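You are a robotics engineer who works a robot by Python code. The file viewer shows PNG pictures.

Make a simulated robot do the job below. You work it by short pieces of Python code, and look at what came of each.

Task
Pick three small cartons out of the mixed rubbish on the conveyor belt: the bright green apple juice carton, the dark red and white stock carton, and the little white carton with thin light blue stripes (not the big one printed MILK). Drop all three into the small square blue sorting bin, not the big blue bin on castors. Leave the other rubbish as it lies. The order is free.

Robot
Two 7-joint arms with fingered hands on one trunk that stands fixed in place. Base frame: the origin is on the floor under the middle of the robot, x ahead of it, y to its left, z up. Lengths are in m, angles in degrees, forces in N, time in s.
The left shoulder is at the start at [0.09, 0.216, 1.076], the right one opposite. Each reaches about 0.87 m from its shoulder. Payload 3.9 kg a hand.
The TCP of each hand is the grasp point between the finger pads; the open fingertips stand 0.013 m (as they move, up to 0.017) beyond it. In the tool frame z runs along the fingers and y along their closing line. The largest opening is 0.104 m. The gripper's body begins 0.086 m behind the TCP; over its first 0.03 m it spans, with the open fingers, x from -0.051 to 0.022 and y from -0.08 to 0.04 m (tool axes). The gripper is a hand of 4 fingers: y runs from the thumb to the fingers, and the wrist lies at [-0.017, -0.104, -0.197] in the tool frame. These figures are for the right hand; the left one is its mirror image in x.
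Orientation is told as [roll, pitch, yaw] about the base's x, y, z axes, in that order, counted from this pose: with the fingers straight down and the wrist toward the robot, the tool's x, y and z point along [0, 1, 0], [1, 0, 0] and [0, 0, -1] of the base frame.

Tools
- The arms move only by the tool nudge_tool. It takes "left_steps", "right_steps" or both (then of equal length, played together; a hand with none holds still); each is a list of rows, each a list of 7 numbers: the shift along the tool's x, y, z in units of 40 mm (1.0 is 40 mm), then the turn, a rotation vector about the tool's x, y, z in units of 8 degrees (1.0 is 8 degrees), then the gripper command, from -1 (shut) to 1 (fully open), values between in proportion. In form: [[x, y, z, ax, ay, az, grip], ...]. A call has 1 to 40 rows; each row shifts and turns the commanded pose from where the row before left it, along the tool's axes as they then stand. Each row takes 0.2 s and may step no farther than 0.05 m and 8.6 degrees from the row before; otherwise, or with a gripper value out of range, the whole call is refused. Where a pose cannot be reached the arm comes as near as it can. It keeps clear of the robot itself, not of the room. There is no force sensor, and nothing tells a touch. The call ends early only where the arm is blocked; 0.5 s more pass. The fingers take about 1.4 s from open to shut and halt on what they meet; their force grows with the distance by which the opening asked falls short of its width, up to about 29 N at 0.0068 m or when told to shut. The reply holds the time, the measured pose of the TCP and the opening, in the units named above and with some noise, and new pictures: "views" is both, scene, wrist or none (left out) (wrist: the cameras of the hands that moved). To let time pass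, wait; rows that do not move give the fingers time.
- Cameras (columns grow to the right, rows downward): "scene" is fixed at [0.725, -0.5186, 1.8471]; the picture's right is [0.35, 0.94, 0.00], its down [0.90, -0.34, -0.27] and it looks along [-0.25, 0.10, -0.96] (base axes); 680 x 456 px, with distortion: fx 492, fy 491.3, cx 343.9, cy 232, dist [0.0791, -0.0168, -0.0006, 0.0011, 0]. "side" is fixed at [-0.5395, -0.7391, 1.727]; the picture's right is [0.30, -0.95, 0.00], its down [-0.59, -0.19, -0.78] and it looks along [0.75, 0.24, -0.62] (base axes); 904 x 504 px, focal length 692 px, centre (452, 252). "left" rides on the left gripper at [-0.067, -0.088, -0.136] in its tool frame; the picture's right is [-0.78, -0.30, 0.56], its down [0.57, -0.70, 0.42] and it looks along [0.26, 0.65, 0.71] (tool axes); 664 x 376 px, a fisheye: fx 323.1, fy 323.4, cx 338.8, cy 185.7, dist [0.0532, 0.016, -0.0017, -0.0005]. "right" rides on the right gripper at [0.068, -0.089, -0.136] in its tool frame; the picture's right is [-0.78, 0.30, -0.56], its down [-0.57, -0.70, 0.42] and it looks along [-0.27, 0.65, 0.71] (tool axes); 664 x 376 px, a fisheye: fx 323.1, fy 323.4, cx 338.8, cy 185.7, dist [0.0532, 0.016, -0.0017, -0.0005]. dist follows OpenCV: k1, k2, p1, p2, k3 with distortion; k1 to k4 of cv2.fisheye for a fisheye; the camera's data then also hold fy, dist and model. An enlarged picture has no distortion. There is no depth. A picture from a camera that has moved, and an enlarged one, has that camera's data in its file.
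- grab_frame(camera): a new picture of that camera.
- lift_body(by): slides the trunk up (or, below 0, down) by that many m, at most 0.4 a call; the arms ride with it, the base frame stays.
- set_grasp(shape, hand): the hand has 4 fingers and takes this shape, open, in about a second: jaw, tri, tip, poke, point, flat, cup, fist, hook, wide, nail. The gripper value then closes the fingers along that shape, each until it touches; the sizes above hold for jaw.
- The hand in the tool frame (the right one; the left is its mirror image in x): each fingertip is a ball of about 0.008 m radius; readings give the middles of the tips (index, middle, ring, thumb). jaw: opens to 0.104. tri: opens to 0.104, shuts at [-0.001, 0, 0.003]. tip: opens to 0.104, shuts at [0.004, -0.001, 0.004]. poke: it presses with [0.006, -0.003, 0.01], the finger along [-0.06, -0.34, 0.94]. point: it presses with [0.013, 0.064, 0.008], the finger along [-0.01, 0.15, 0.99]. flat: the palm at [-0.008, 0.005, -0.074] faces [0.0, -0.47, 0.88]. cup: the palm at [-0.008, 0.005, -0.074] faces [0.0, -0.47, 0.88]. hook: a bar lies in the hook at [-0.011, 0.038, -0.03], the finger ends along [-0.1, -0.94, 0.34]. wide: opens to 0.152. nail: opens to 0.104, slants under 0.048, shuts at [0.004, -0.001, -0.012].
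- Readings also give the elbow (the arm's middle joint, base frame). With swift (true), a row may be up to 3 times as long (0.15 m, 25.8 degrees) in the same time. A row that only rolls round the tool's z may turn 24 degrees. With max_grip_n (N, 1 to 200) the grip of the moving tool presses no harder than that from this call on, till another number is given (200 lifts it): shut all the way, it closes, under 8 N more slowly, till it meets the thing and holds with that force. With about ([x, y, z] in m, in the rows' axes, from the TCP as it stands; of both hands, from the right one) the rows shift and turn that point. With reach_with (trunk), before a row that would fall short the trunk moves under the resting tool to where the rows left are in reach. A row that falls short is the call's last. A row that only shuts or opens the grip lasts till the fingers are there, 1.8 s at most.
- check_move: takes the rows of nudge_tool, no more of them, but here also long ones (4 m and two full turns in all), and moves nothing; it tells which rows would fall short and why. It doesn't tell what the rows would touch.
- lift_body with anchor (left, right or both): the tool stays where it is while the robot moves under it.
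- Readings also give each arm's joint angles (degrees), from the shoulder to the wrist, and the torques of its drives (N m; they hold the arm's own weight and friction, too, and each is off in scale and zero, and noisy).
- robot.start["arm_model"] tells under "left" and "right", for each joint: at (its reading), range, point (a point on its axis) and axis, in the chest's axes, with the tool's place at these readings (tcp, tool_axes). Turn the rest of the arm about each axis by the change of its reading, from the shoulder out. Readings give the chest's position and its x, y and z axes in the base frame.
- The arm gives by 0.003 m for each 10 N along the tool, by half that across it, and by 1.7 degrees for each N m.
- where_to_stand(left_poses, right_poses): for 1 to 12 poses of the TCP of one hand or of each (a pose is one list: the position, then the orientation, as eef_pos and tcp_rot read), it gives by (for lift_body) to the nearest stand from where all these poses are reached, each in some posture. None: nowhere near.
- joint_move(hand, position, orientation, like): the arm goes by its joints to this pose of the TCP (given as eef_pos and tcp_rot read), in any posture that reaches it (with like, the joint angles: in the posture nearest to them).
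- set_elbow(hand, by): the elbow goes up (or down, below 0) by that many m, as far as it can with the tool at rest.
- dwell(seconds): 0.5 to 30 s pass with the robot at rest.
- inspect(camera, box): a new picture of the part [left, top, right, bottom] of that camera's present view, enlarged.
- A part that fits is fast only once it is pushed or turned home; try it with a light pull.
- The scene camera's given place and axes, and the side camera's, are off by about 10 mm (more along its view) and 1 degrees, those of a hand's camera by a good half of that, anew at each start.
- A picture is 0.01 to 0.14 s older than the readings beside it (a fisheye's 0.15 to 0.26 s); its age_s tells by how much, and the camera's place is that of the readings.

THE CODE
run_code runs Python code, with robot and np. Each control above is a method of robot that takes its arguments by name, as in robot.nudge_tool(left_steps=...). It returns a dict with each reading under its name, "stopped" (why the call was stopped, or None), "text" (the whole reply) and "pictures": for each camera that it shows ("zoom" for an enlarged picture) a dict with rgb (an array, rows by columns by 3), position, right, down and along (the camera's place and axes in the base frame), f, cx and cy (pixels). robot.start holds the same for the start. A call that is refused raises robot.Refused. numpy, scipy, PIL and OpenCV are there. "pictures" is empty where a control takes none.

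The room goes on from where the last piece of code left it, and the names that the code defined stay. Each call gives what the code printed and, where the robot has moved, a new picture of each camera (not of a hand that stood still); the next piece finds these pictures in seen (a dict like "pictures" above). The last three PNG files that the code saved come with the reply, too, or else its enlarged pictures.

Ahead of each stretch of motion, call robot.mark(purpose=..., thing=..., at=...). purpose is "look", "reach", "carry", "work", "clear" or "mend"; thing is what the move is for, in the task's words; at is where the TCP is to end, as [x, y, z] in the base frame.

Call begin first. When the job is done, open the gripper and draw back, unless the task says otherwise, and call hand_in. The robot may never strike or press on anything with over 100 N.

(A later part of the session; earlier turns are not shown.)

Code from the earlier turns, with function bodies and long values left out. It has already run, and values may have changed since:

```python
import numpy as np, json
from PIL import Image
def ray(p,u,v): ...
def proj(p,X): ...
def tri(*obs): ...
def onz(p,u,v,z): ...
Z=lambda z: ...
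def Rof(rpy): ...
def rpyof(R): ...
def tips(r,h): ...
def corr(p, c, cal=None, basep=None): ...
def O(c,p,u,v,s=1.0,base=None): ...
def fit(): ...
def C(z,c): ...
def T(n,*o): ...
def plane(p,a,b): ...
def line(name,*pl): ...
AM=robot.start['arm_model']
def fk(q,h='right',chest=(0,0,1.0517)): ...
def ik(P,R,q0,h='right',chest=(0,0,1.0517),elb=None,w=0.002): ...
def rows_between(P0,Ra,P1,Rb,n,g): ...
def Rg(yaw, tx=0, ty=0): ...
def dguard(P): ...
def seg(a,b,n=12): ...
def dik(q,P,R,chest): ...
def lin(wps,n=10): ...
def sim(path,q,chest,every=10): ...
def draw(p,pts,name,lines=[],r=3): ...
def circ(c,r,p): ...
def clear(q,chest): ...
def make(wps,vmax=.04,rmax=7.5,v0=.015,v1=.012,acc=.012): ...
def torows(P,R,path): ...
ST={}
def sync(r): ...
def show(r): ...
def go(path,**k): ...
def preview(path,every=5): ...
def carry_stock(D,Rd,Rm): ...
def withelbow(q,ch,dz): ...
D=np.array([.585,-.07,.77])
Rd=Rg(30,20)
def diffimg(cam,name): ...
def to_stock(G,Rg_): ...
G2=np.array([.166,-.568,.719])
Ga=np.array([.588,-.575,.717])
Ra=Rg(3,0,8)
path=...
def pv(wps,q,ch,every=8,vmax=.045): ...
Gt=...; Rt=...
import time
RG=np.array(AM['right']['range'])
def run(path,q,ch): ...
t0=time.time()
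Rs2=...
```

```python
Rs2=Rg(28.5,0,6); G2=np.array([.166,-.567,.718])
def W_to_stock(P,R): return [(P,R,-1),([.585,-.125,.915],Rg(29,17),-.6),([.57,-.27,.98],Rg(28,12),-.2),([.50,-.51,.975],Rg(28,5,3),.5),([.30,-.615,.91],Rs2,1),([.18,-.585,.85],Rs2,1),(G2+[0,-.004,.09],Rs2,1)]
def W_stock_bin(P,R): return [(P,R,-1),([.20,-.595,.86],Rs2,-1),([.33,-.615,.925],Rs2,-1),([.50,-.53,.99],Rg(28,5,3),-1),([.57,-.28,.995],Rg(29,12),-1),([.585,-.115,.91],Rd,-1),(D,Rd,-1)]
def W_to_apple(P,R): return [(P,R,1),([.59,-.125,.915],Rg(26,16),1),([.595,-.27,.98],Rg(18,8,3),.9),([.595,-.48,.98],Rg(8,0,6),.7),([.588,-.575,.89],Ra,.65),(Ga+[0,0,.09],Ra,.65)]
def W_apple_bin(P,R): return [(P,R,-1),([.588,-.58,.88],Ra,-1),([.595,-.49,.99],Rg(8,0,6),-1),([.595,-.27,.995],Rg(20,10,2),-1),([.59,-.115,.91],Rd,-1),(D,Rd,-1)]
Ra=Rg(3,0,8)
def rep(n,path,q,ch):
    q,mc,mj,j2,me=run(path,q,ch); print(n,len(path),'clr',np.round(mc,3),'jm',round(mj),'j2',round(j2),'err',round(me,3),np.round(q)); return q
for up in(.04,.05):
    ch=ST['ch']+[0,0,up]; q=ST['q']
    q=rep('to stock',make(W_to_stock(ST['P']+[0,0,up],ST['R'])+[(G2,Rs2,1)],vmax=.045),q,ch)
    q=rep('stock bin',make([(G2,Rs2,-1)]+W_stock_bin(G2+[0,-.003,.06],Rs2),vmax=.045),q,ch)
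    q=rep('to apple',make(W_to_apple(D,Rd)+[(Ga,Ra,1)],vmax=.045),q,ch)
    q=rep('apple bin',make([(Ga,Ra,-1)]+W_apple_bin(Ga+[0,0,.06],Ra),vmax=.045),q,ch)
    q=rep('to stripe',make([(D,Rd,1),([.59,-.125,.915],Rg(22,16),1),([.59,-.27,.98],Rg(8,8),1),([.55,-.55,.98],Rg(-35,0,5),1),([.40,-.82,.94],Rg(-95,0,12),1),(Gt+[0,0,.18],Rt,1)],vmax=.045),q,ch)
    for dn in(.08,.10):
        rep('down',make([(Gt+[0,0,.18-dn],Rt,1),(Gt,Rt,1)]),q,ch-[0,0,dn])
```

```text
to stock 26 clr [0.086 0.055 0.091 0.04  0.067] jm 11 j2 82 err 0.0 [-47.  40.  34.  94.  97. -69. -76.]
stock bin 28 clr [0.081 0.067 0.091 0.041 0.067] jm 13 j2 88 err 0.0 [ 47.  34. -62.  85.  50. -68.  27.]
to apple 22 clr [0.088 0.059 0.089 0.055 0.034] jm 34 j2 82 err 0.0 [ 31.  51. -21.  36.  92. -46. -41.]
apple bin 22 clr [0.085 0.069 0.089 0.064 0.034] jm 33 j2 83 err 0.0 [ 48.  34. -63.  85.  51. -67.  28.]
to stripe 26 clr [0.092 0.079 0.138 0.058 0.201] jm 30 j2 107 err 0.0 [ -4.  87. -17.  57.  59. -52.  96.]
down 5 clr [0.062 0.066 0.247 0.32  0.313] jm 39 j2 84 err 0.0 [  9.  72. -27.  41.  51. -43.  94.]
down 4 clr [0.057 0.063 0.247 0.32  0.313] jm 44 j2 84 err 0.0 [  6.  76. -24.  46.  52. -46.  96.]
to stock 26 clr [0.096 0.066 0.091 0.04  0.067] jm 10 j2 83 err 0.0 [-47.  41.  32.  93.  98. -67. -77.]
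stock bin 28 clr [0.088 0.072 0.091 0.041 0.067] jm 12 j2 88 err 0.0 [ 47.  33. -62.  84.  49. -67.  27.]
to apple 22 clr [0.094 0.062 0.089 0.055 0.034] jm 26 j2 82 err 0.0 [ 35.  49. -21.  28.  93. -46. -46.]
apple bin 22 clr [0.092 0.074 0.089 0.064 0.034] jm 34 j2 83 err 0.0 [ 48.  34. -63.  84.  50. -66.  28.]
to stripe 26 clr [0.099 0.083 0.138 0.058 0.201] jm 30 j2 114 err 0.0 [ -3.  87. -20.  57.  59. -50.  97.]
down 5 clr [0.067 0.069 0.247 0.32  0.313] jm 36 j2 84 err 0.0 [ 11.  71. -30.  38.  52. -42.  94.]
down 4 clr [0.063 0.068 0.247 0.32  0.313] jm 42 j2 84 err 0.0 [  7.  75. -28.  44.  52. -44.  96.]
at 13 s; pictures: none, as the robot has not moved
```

```python
robot.mark(purpose='mend',thing='dark red and white stock carton',at=G2.tolist())
r=robot.lift_body(by=0.04); sync(r); show(r)
path=make(W_to_stock(ST['P'],ST['R']),vmax=.045); rep('chk',path,ST['q'],ST['ch'])
ck=robot.check_move(right_steps=torows(ST['P'],ST['R'],path))['text']; print(ck)
if ck.startswith('every row'): r=go(path,views='both')
```

```text
t 14.1 stopped None P [0.5877, -0.07, 0.8079] [0.2, 19.9, 29.8] w 0.0003 
 q [47.0, 34.0, -56.2, 89.1, 49.8, -73.8, 26.9] elb [0.3043, -0.3351, 1.0404] chest [0.0006, -0.0009, 1.1906] clr [0.083 0.079 0.159 0.146 0.251]
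chk 24 clr [0.089 0.088 0.096 0.044 0.086] jm 10 j2 85 err 0.0 [-56.  43.  44. 105. 103. -72. -68.]
every row is in reach
right fingertips at the last pose, as now bent (base frame): [[0.167, -0.563, 0.807], [0.176, -0.579, 0.805], [0.184, -0.596, 0.807], [0.164, -0.574, 0.808]]
t 19.4 stopped None P [0.1655, -0.572, 0.8094] [5.7, 0.0, 28.7] w 0.0956 
 q [-50.3, 37.1, 47.1, 105.8, 96.8, -79.3, -67.4] elb [-0.1353, -0.3888, 1.0559] chest [-0.0001, -0.0008, 1.1926] clr [0.101 0.093 0.097 0.045 0.088]
 err [-0.0005 -0.001   0.0014] [-0.2634 -0.1436  0.2   ]
at 19 s; pictures: scene, right, left, side
```

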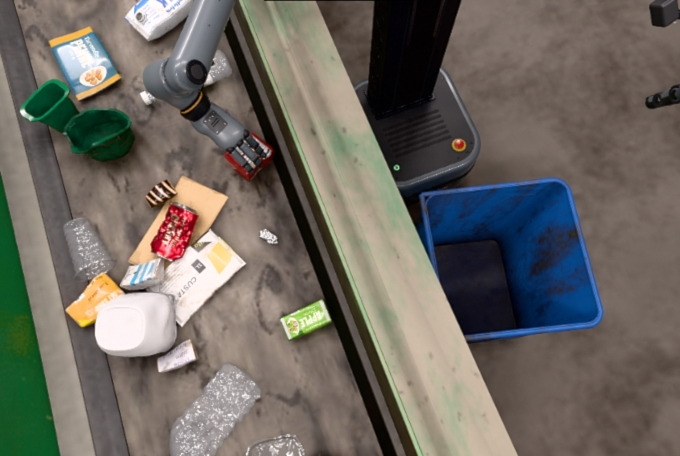

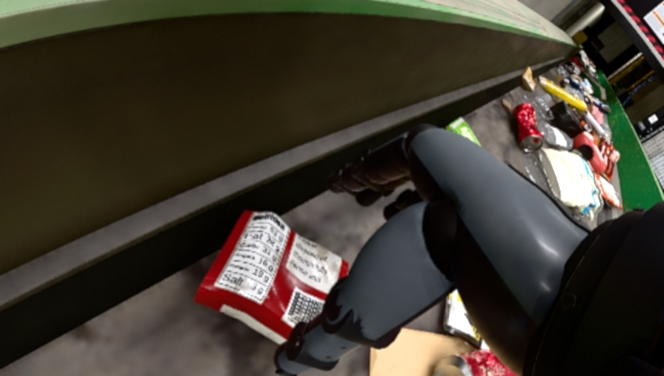

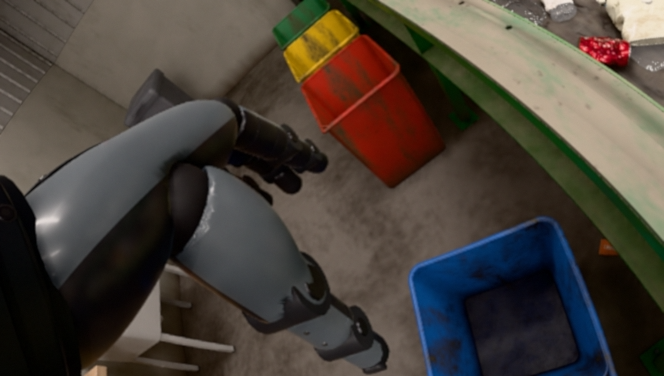

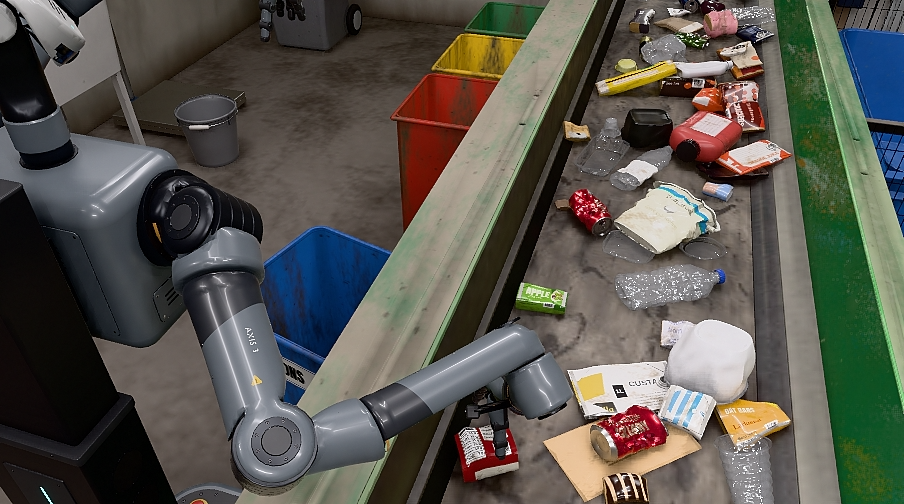

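```python
print(ST['r']['right_fingertips']); print(tips(ST['r'],'right'))
d1=robot.inspect(camera='right',box=[185,195,365,370]); RB2=seen['right']
D1=corr(Z(d1),'right',None,RB2)
print(proj(D1,[[0.1189,-0.5446,0.7464],[0.1355,-0.572,0.7555],[0.1919,-0.5379,0.7484],[0.1753,-0.5126,0.7447]]))
d2=robot.inspect(camera='scene',box=[195,105,290,195]); print(proj(C(d2,'scene'),tips(ST['r'],'right')))
print(robot.grab_frame(camera='right')['text'])
path=make([(ST['P'],ST['R'],1),(G2,Rs2,1)],vmax=.03); rep('down',path,ST['q'],ST['ch'])
print(robot.check_move(right_steps=torows(ST['P'],ST['R'],path))['text'])
```

```text
[[0.012, 0.0531, 0.0038], [-0.0106, 0.0598, 0.0041], [-0.0357, 0.0591, 0.0012], [-0.0002, -0.0603, 0.0007]]
[[ 0.2062 -0.5357  0.8068]
 [ 0.2228 -0.5522  0.8043]
 [ 0.2343 -0.5747  0.8047]
 [ 0.1127 -0.6011  0.8087]]
[[153.0695 305.863 ]
 [312.2299 364.6122]
 [418.6986 108.9749]
 [301.3712  58.7211]]
[[437.6255 246.6718]
 [415.6513 292.7843]
 [376.0898 331.2188]
 [237.7137 117.8347]]
taken
down 5 clr [0.068 0.04  0.091 0.04  0.067] jm 17 j2 37 err 0.0 [-43.  35.  37.  95.  91. -74. -75.]
every row is in reach
right fingertips at the last pose, as now bent (base frame): [[0.208, -0.53, 0.716], [0.225, -0.547, 0.713], [0.235, -0.569, 0.714], [0.114, -0.595, 0.718]]
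at 21 s; pictures: scene, side, 050_zoom.png, 051_zoom.png
```

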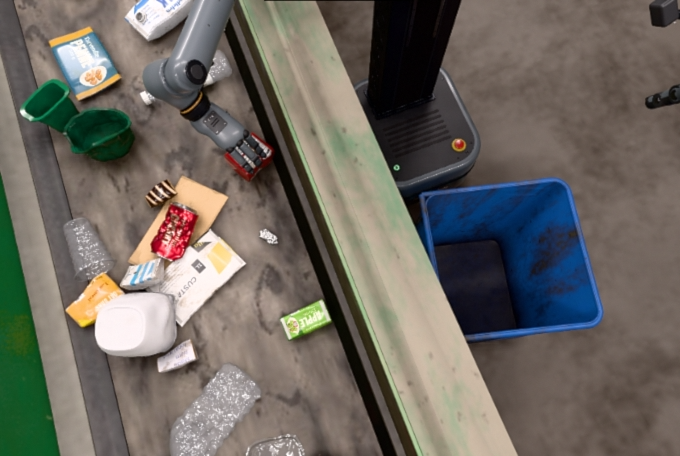

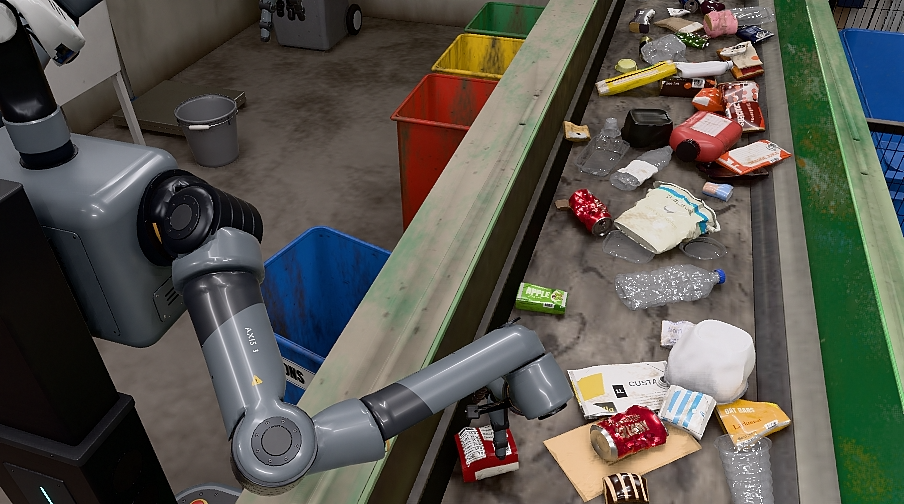

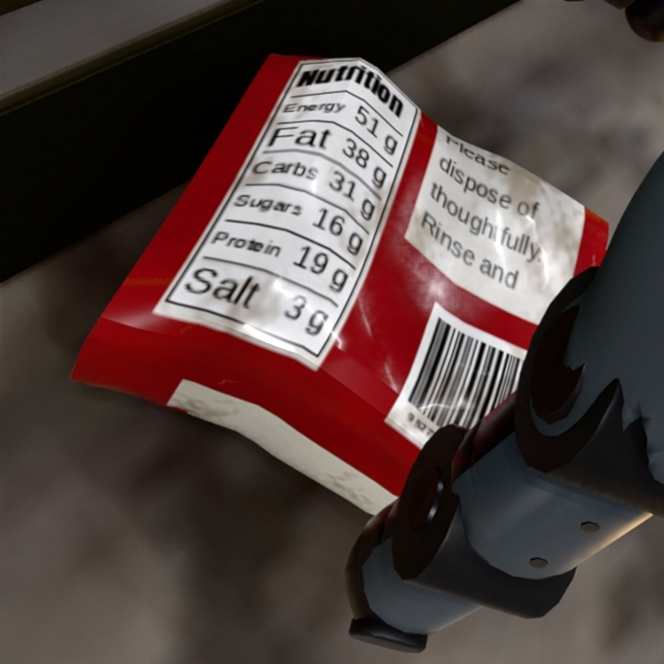

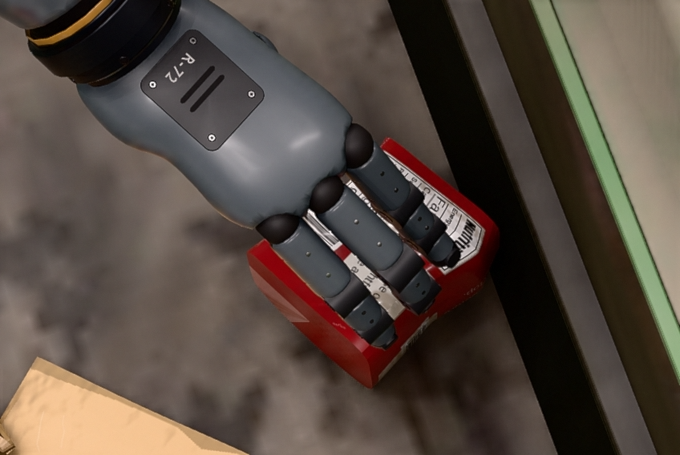

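```python
G2=np.array([.164,-.5635,.718])
robot.mark(purpose='mend',thing='dark red and white stock carton',at=G2.tolist())
path=make([(ST['P'],ST['R'],1),(G2+[0,0,.045],Rs2,1),(G2,Rs2,1)],vmax=.025)
path.append((G2,Rs2,-1))
r=go(path,views='wrist',max_grip_n=10); print(r['right_fingertips']); print(tips(r,'right'))
Image.fromarray(np.array(r['pictures']['right']['rgb'])).save('grip.png')
if r['right_gripper_width']>.06:
    path=make([(ST['P'],ST['R'],-1),(G2+[0,-.004,.04],Rs2,-1)],vmax=.02,v0=.01)
    r=go(path,views='both'); print(r['right_fingertips'])
```

```text
t 23.5 stopped None P [0.1637, -0.5626, 0.7198] [6.2, 0.2, 28.7] w 0.0925 
 q [-43.8, 34.6, 37.4, 95.7, 91.0, -73.9, -74.8] elb [-0.1136, -0.3817, 1.0236] chest [-0.0002, -0.0007, 1.1925] clr [0.068 0.04  0.088 0.037 0.064]
 err [-0.0003  0.0009  0.0018] [0.0799 0.2713 0.1997]
[[0.0124, 0.0574, 0.0028], [-0.011, 0.0509, 0.0043], [-0.0338, 0.0526, 0.0011], [0.0004, -0.0545, 0.0017]]
[[ 0.208  -0.524   0.7182]
 [ 0.2134 -0.5474  0.7142]
 [ 0.2259 -0.5667  0.7149]
 [ 0.1156 -0.5883  0.7183]]
t 24.6 stopped None P [0.1659, -0.5684, 0.7578] [5.8, -0.1, 28.2] w 0.0862 
 q [-46.6, 35.3, 41.5, 100.5, 93.0, -76.0, -71.4] elb [-0.1292, -0.3842, 1.0365] chest [0.0001, -0.0009, 1.1925] clr [0.081 0.062 0.092 0.042 0.068]
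 err [ 0.0019 -0.0009 -0.0002] [-0.1285 -0.183  -0.3002]
[[0.0126, 0.0544, 0.0042], [-0.0113, 0.0429, 0.0038], [-0.0336, 0.0455, 0.0008], [0.0001, -0.0492, 0.0043]]
at 25 s; pictures: scene, right, side, grip.png
```

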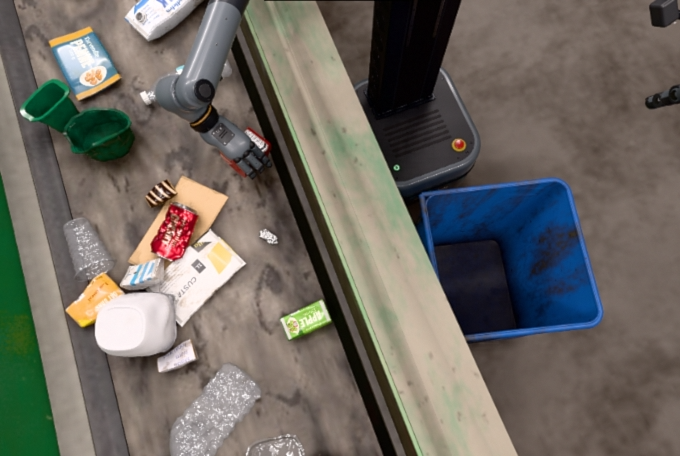

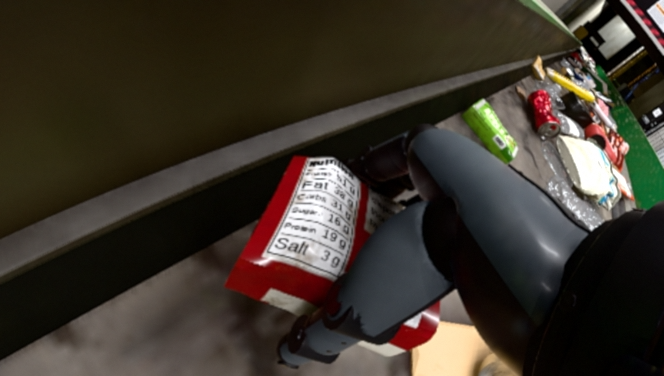

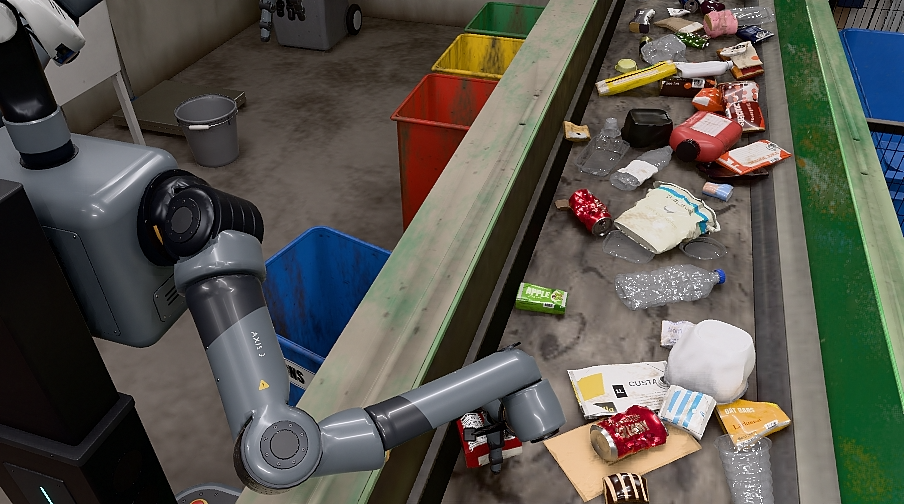

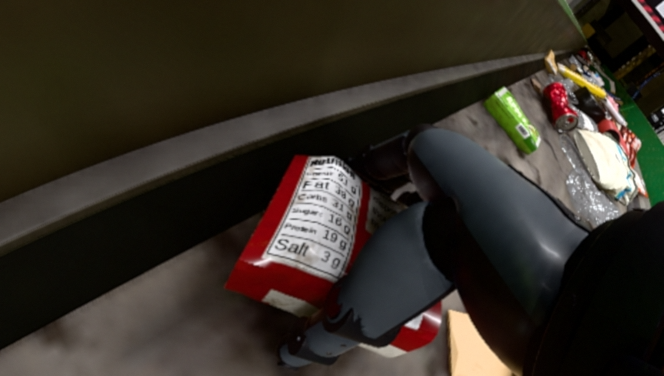

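```python
pA=np.array(Image.open('grip.png')); pB=np.array(seen['right']['rgb'])
r=robot.dwell(seconds=1.0); sync(r); show(r); print(r['right_fingertips'])
pC=np.array(robot.grab_frame(camera='right')['pictures']['right']['rgb'])
cr=lambda a:np.array(Image.fromarray(a[130:376,210:460]).resize((500,492),Image.LANCZOS))
Image.fromarray(np.hstack([cr(pA),cr(pB),cr(pC)])).save('cmp.png')
e1=robot.inspect(camera='side',box=[440,385,550,490]); e2=robot.inspect(camera='scene',box=[200,110,290,195])
Image.fromarray(np.array(Z(e1)['rgb'])).save('e1.png');Image.fromarray(np.array(Z(e2)['rgb'])).save('e2.png')
```

```text
t 25.6 stopped None P [0.1658, -0.5685, 0.7576] [5.9, -0.2, 28.2] w 0.0843 
 q [-46.5, 35.3, 41.5, 100.4, 93.1, -76.0, -71.4] elb [-0.1292, -0.3842, 1.0365] chest [-0.0001, -0.0009, 1.1925] clr [0.081 0.061 0.093 0.042 0.068]
[[0.0121, 0.0543, 0.0039], [-0.0112, 0.0416, 0.0042], [-0.0336, 0.0455, 0.0008], [-0.001, -0.0489, 0.0026]]
at 26 s; pictures: scene, side, cmp.png, e1.png, e2.png
```

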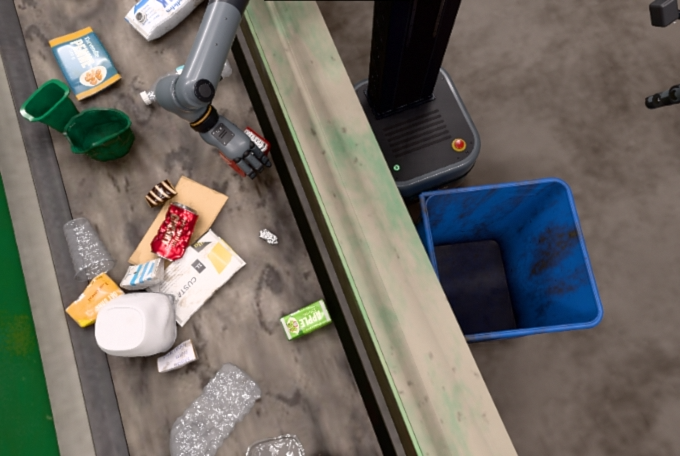

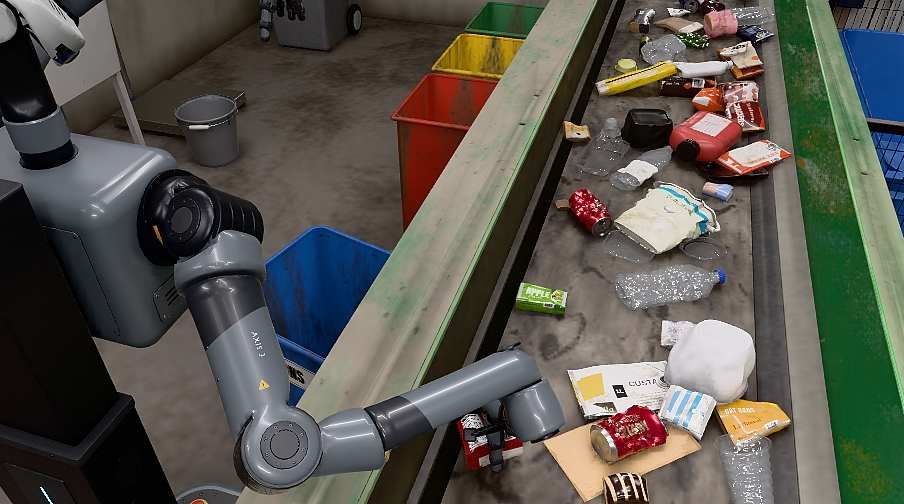

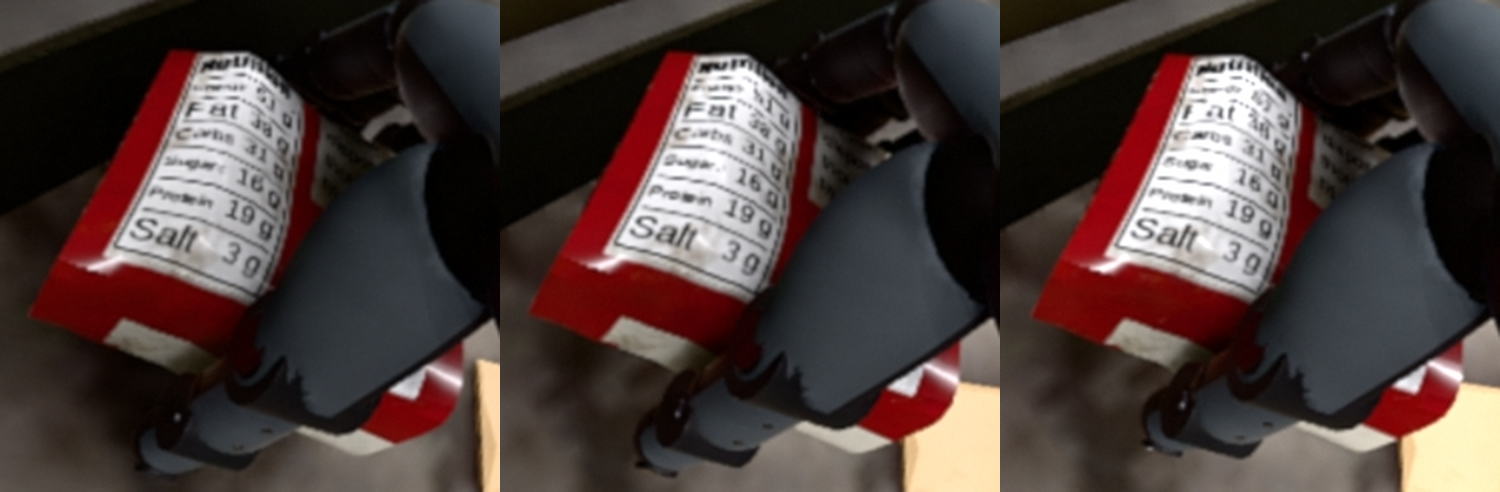

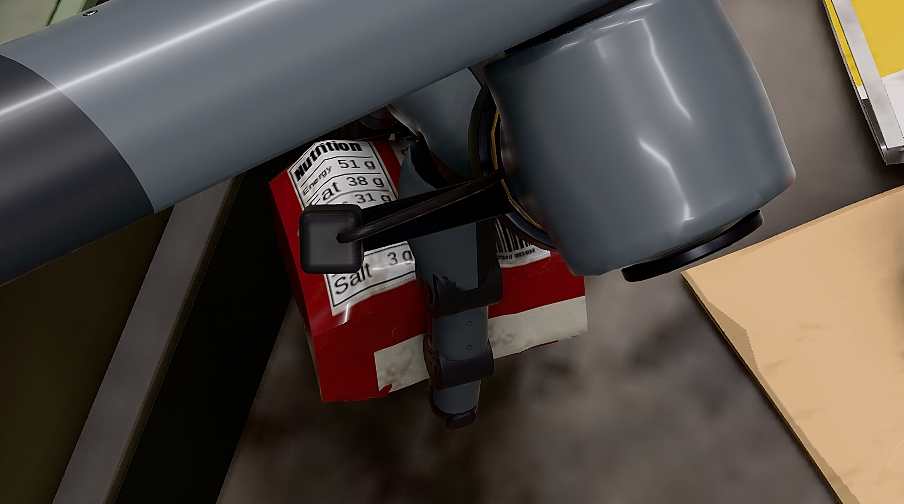

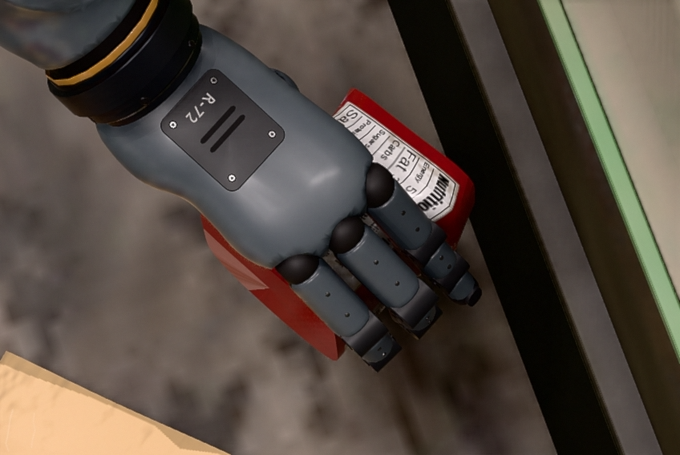

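```python
D=np.array([.585,-.07,.75])
path=make(W_stock_bin(ST['P'],ST['R']),vmax=.04); rep('chk',path,ST['q'],ST['ch'])
ck=robot.check_move(right_steps=torows(ST['P'],ST['R'],path))['text']; print(ck)
if ck.startswith('every row'):
    robot.mark(purpose='carry',thing='dark red and white stock carton',at=D.tolist())
    r=go(path,views='both'); print(r['right_fingertips'])
```

```text
chk 30 clr [0.068 0.054 0.097 0.047 0.076] jm 18 j2 79 err 0.0 [ 45.  31. -60.  81.  47. -67.  25.]
every row is in reach
right fingertips at the last pose, as now bent (base frame): [[0.62, -0.034, 0.727], [0.622, -0.059, 0.731], [0.636, -0.076, 0.733], [0.543, -0.093, 0.763]]
t 32.0 stopped None P [0.5837, -0.0696, 0.7487] [0.0, 19.8, 29.8] w 0.0808 
 q [44.2, 30.4, -59.3, 81.8, 46.3, -67.0, 25.2] elb [0.2949, -0.3174, 1.0234] chest [0.0009, -0.0006, 1.1913] clr [0.064 0.052 0.15  0.145 0.242]
 err [-0.0013  0.0004 -0.0013] [ 0.0997 -0.1734 -0.2   ]
[[0.0118, 0.0514, 0.005], [-0.0105, 0.0388, 0.0053], [-0.0331, 0.0426, 0.001], [-0.001, -0.0489, 0.0026]]
at 32 s; pictures: scene, right, side
```

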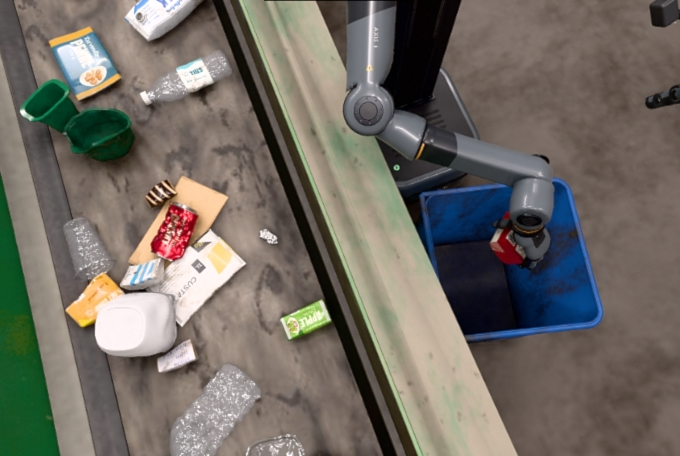

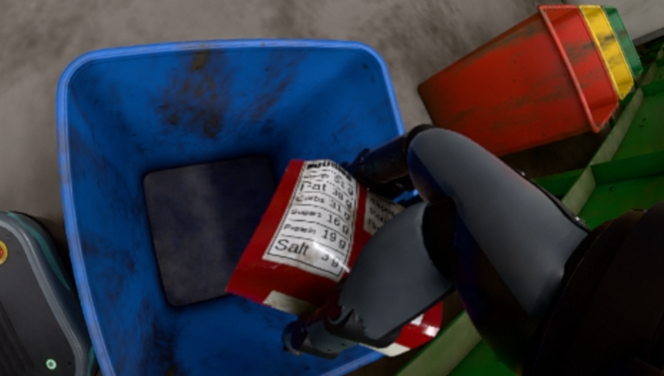

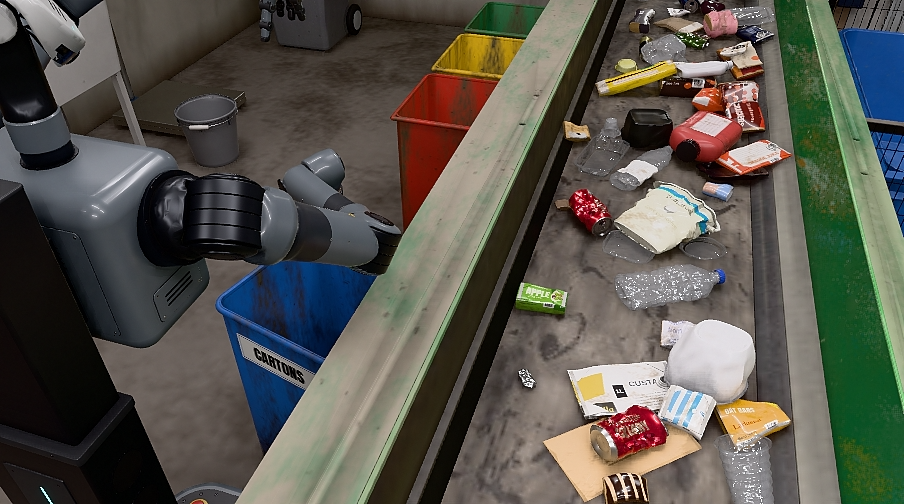

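```python
robot.mark(purpose='clear',thing='dark red and white stock carton',at=D.tolist())
r=robot.nudge_tool(right_steps=[[0,0,0,0,0,0,1]],views='both'); sync(r); show(r); print(r['right_fingertips'])
```

```text
t 33.2 stopped None P [0.5837, -0.0695, 0.749] [0.1, 19.7, 29.9] w 0.1038 
 q [44.2, 30.4, -59.3, 81.9, 46.3, -67.0, 25.3] elb [0.2949, -0.3174, 1.0234] chest [0.0008, -0.0006, 1.1913] clr [0.064 0.052 0.15  0.146 0.242]
[[0.0123, 0.0587, 0.0025], [-0.011, 0.0601, 0.0038], [-0.0353, 0.0586, 0.0012], [0.0005, -0.0626, 0.0002]]
at 33 s; pictures: scene, right, side
```

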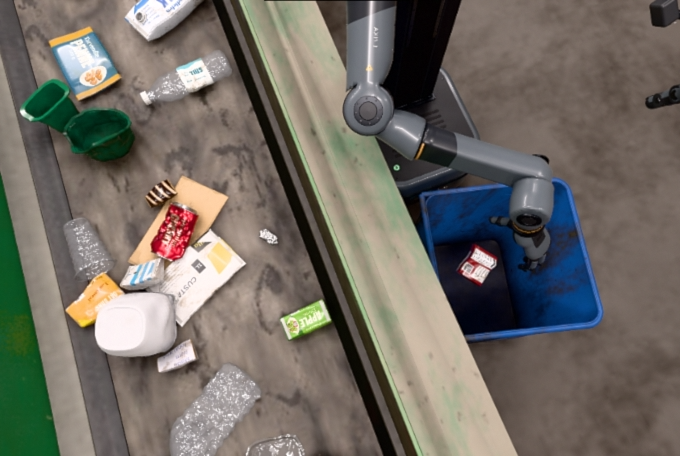

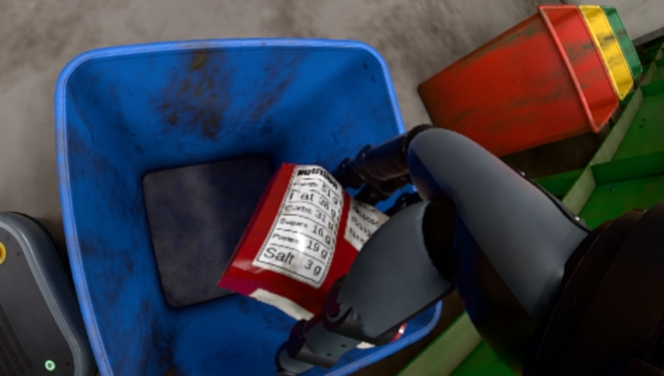

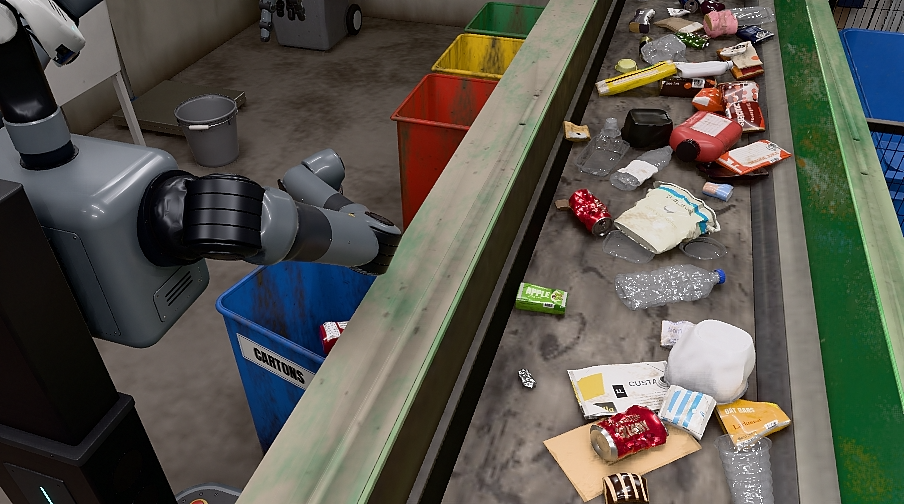

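```python
Ga=np.array([.5875,-.572,.718]); Ra=Rg(3,0,8)
path=make(W_to_apple(ST['P'],ST['R']),vmax=.045); q=rep('chk',path,ST['q'],ST['ch']); rep('down',make([(Ga+[0,0,.09],Ra,1),(Ga,Ra,1)]),q,ST['ch'])
ck=robot.check_move(right_steps=torows(ST['P'],ST['R'],path+make([(Ga+[0,0,.09],Ra,.65),(Ga,Ra,.65)])))['text']; print(ck)
if ck.startswith('every row'):
    robot.mark(purpose='reach',thing='bright green apple juice carton',at=Ga.tolist())
    r=go(path,views='both'); print(r['right_fingertips']); print(tips(r,'right'))
    f1=robot.inspect(camera='right',box=[185,195,365,370]); F1=corr(Z(f1),'right',None,r['pictures']['right'])
    print(proj(F1,[[0.5881,-0.5982,0.729],[0.5596,-0.5286,0.7292],[0.609,-0.5258,0.7314],[0.5647,-0.6225,0.727]]))
```

```text
chk 20 clr [0.07  0.059 0.087 0.056 0.056] jm 33 j2 75 err 0.0 [ 19.  61. -13.  63.  83. -51. -21.]
down 5 clr [0.086 0.052 0.086 0.074 0.031] jm 38 j2 59 err 0.0 [ 28.  50. -15.  40.  85. -47. -38.]
every row is in reach
right fingertips at the last pose, as now bent (base frame): [[0.645, -0.556, 0.719], [0.649, -0.578, 0.715], [0.651, -0.603, 0.715], [0.529, -0.575, 0.72]]
t 38.5 stopped None P [0.589, -0.5719, 0.8113] [7.5, 0.4, 3.5] w 0.0866 
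 q [19.8, 60.2, -11.3, 62.4, 81.0, -53.1, -20.9] elb [0.1769, -0.4633, 1.0687] chest [0.0009, -0.0008, 1.1913] clr [0.107 0.101 0.088 0.074 0.06 ]
 err [0.0015 0.0001 0.0033] [-0.5219  0.371   0.5017]
[[0.0116, 0.0501, 0.0046], [-0.0115, 0.0493, 0.0036], [-0.0339, 0.0509, -0.0003], [0.0001, -0.0515, 0.0031]]
[[ 0.6382 -0.5568  0.8079]
 [ 0.6388 -0.5798  0.8059]
 [ 0.6418 -0.6024  0.8068]
 [ 0.5375 -0.5745  0.8086]]
[[482.278  373.5733]
 [156.8953 332.0229]
 [273.7018 141.1509]
 [525.0341 522.788 ]]
at 39 s; pictures: scene, right, side, 070_zoom.png
```

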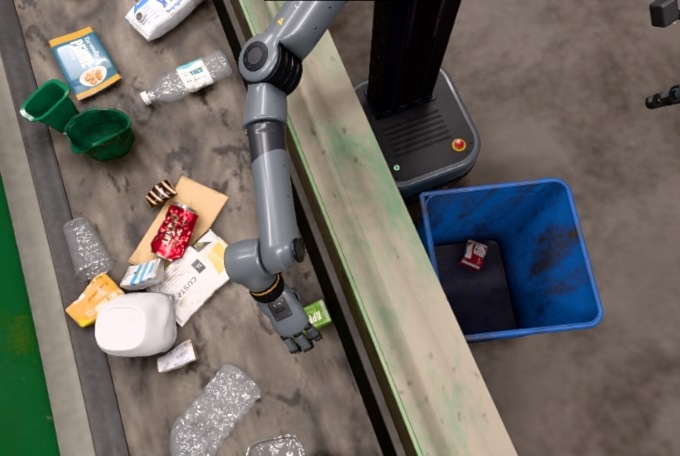

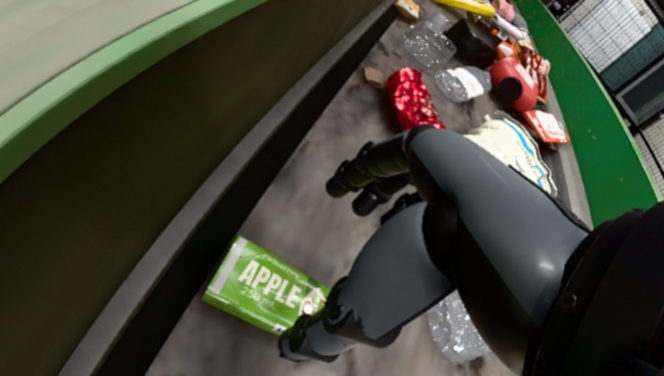

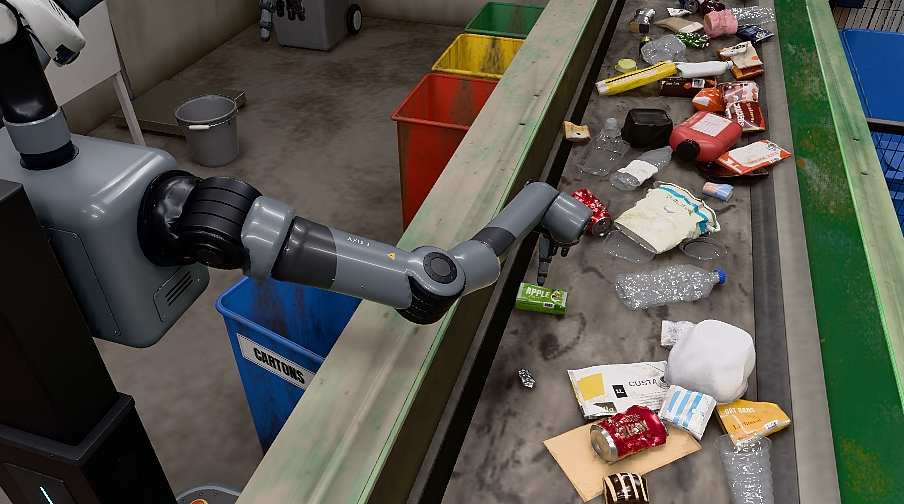

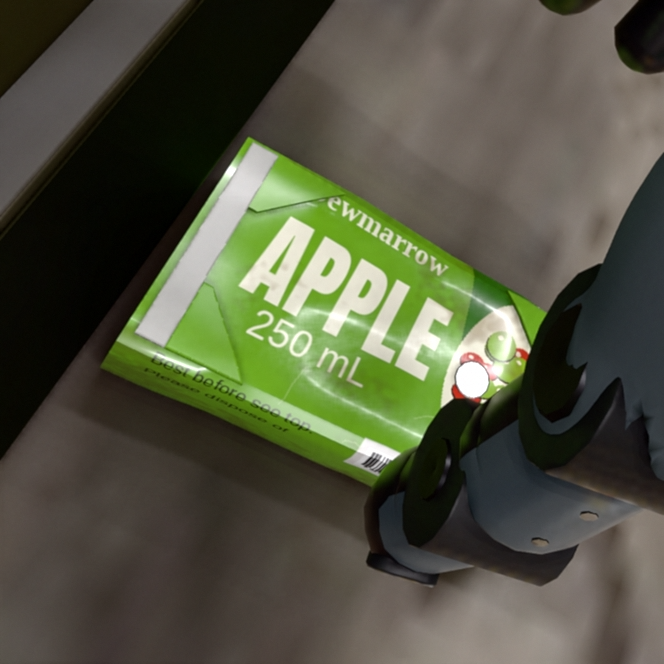

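```python
Ga=np.array([.5875,-.571,.718])
robot.mark(purpose='reach',thing='bright green apple juice carton',at=Ga.tolist())
path=make([(ST['P'],ST['R'],.65),(Ga,Ra,.65)],vmax=.028); path.append((Ga,Ra,-1))
r=go(path,views='wrist',max_grip_n=10); print(r['right_fingertips']); print(tips(r,'right'))
pA=np.array(r['pictures']['right']['rgb'])
if r['right_gripper_width']>.04:
    robot.mark(purpose='carry',thing='bright green apple juice carton',at=D.tolist())
    path=make([(ST['P'],ST['R'],-1),(Ga+[0,-.005,.045],Ra,-1)],vmax=.02,v0=.01)
    r=go(path,views='both'); print(r['right_fingertips'])
    Image.fromarray(np.hstack([cr(pA),cr(np.array(r['pictures']['right']['rgb']))])).save('cmp.png')
```

```text
t 41.8 stopped None P [0.5878, -0.5698, 0.7171] [8.0, -0.3, 2.8] w 0.0538 
 q [27.3, 49.5, -12.7, 40.9, 83.0, -47.4, -37.3] elb [0.2191, -0.4267, 1.0389] chest [0.0008, -0.0008, 1.1913] clr [0.082 0.048 0.085 0.073 0.03 ]
 err [ 0.0003  0.0012 -0.0009] [ 0.0152 -0.2996 -0.2   ]
[[0.0103, 0.0314, 0.0039], [-0.0115, 0.0327, 0.0041], [-0.0317, 0.031, 0.0003], [0.0008, -0.0396, 0.0038]]
[[ 0.6187 -0.5575  0.7148]
 [ 0.621  -0.579   0.7116]
 [ 0.6203 -0.5996  0.7126]
 [ 0.5482 -0.5704  0.7132]]
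t 42.8 stopped None P [0.5855, -0.5758, 0.7653] [8.1, 0.4, 2.9] w 0.0489 
 q [23.3, 55.7, -13.8, 51.9, 83.3, -49.8, -28.6] elb [0.1977, -0.4483, 1.0554] chest [-0.0005, -0.001, 1.1924] clr [0.096 0.077 0.092 0.08  0.039]
 err [-0.002   0.0002  0.0023] [ 0.0793  0.4046 -0.1003]
[[0.0095, 0.0303, 0.0041], [-0.0113, 0.0307, 0.0043], [-0.0323, 0.0295, 0.0002], [0.0001, -0.0374, 0.0032]]
at 43 s; pictures: scene, right, side, cmp.png
```

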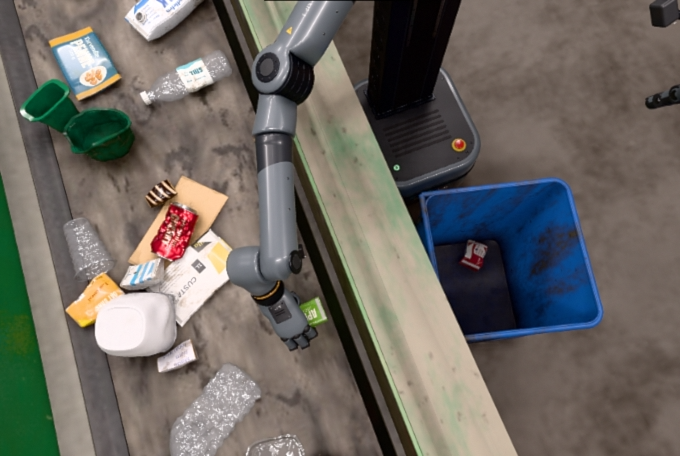

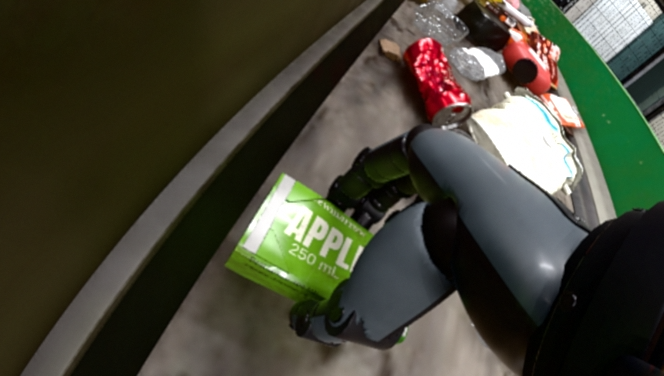

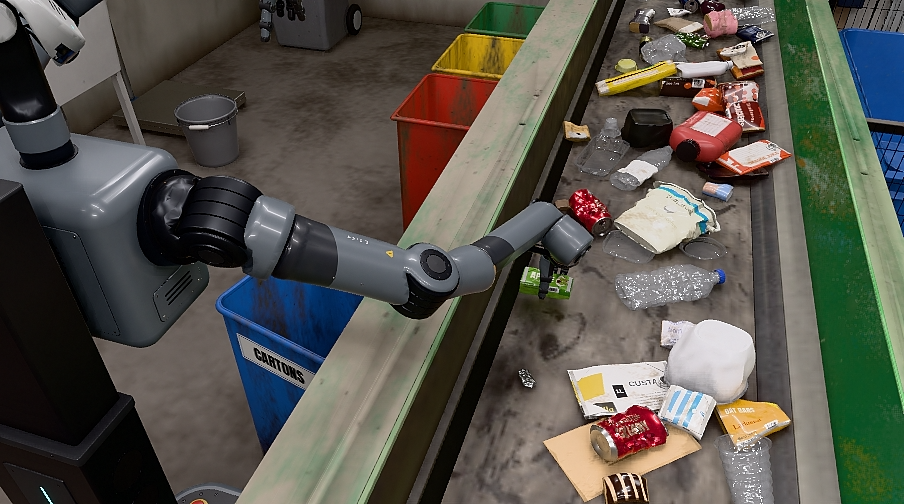

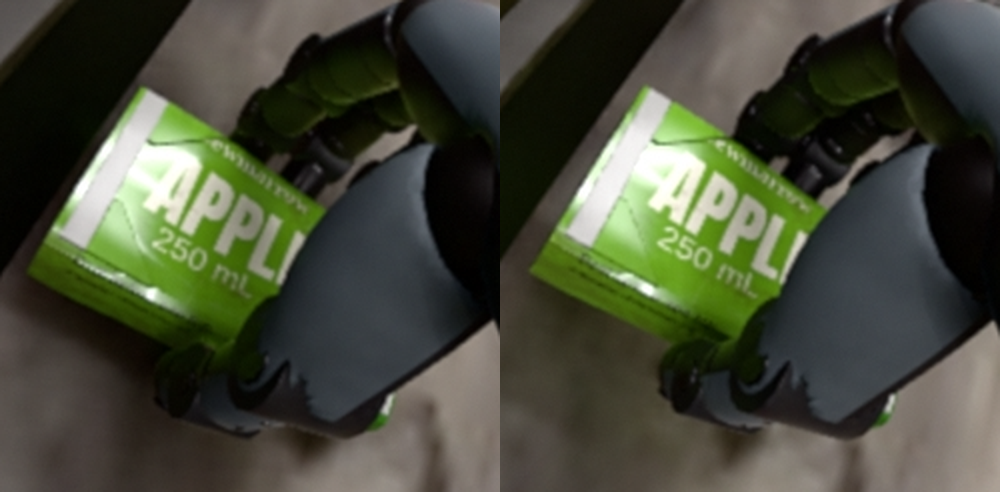

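```python
D=np.array([.595,-.065,.75])
path=make(W_apple_bin(ST['P'],ST['R']),vmax=.04); rep('chk',path,ST['q'],ST['ch'])
ck=robot.check_move(right_steps=torows(ST['P'],ST['R'],path))['text']; print(ck)
if ck.startswith('every row'):
    robot.mark(purpose='carry',thing='bright green apple juice carton',at=D.tolist())
    r=go(path,views='both'); print(r['right_fingertips'])
```

```text
chk 23 clr [0.072 0.061 0.092 0.065 0.047] jm 30 j2 76 err 0.0 [ 47.  29. -61.  78.  48. -66.  24.]
every row is in reach
right fingertips at the last pose, as now bent (base frame): [[0.615, -0.043, 0.736], [0.627, -0.061, 0.735], [0.638, -0.079, 0.739], [0.566, -0.083, 0.759]]
t 47.8 stopped None P [0.5969, -0.065, 0.7496] [0.0, 19.6, 30.0] w 0.0479 
 q [45.8, 28.7, -59.3, 78.3, 47.3, -66.3, 23.9] elb [0.3024, -0.3083, 1.025] chest [0.0005, 0.0007, 1.1909] clr [0.067 0.058 0.155 0.151 0.247]
 err [ 0.0019  0.     -0.0004] [ 0.2    -0.3464  0.    ]
[[0.01, 0.0315, 0.0035], [-0.011, 0.0295, 0.0049], [-0.0314, 0.0287, -0.0004], [0.0016, -0.0354, 0.0026]]
at 48 s; pictures: scene, right, side
```

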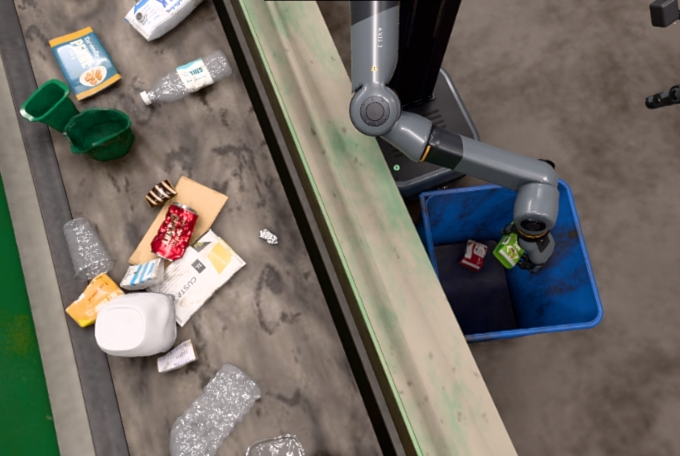

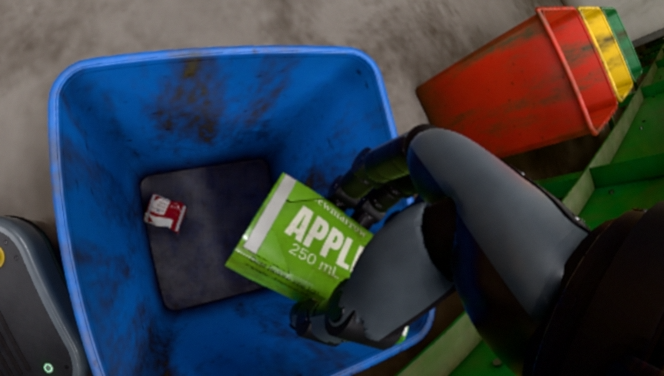

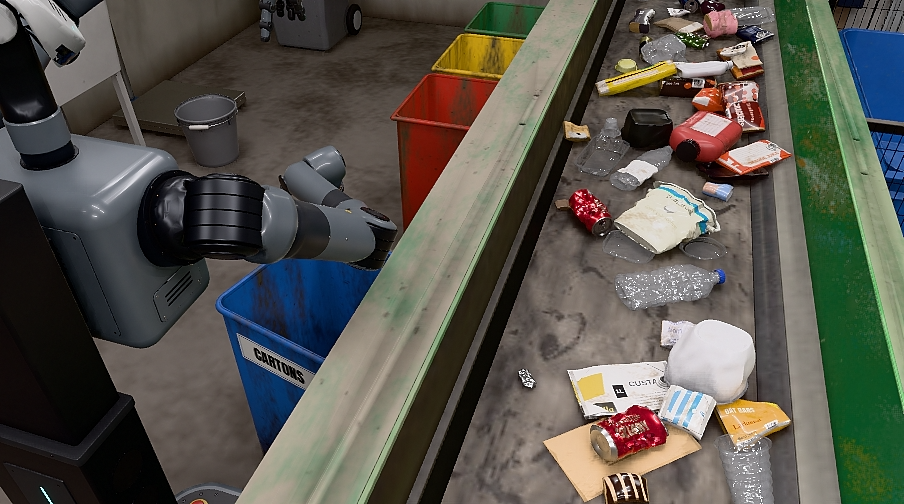

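```python
robot.mark(purpose='clear',thing='bright green apple juice carton',at=D.tolist())
r=robot.nudge_tool(right_steps=[[0,0,0,0,0,0,1]]); sync(r); show(r)
Gt=np.array([.359,-.888,.727])
robot.mark(purpose='reach',thing='little white carton with thin light blue stripes',at=Gt.tolist())
r=robot.set_grasp(shape='tip',hand='right'); sync(r); show(r); print(r['right_fingertips'])
h1=robot.inspect(camera='scene',box=[115,245,180,305]); h2=robot.inspect(camera='scene',box=[450,180,580,300])
```

```text
t 53.0 stopped None P [0.5968, -0.0651, 0.7501] [0.1, 19.5, 30.0] w 0.0941 
 q [45.8, 28.8, -59.3, 78.5, 47.3, -66.3, 24.0] elb [0.3017, -0.3097, 1.0283] chest [0.0004, 0.0007, 1.1909] clr [0.067 0.058 0.155 0.151 0.247]
t 53.9 stopped None P [0.5968, -0.0651, 0.7501] [0.0, 19.5, 30.0] w 0.0917 
 q [45.8, 28.8, -59.3, 78.5, 47.2, -66.3, 24.0] elb [0.3017, -0.3097, 1.0283] chest [0.0004, 0.0007, 1.1909] clr [0.067 0.058 0.155 0.151 0.247]
[[0.0117, 0.0586, 0.0034], [-0.0113, -0.0031, -0.0439], [-0.0298, -0.0067, -0.0488], [-0.0003, -0.0597, 0.0009]]
at 54 s; pictures: scene, right, side, 080_zoom.png, 081_zoom.png
```

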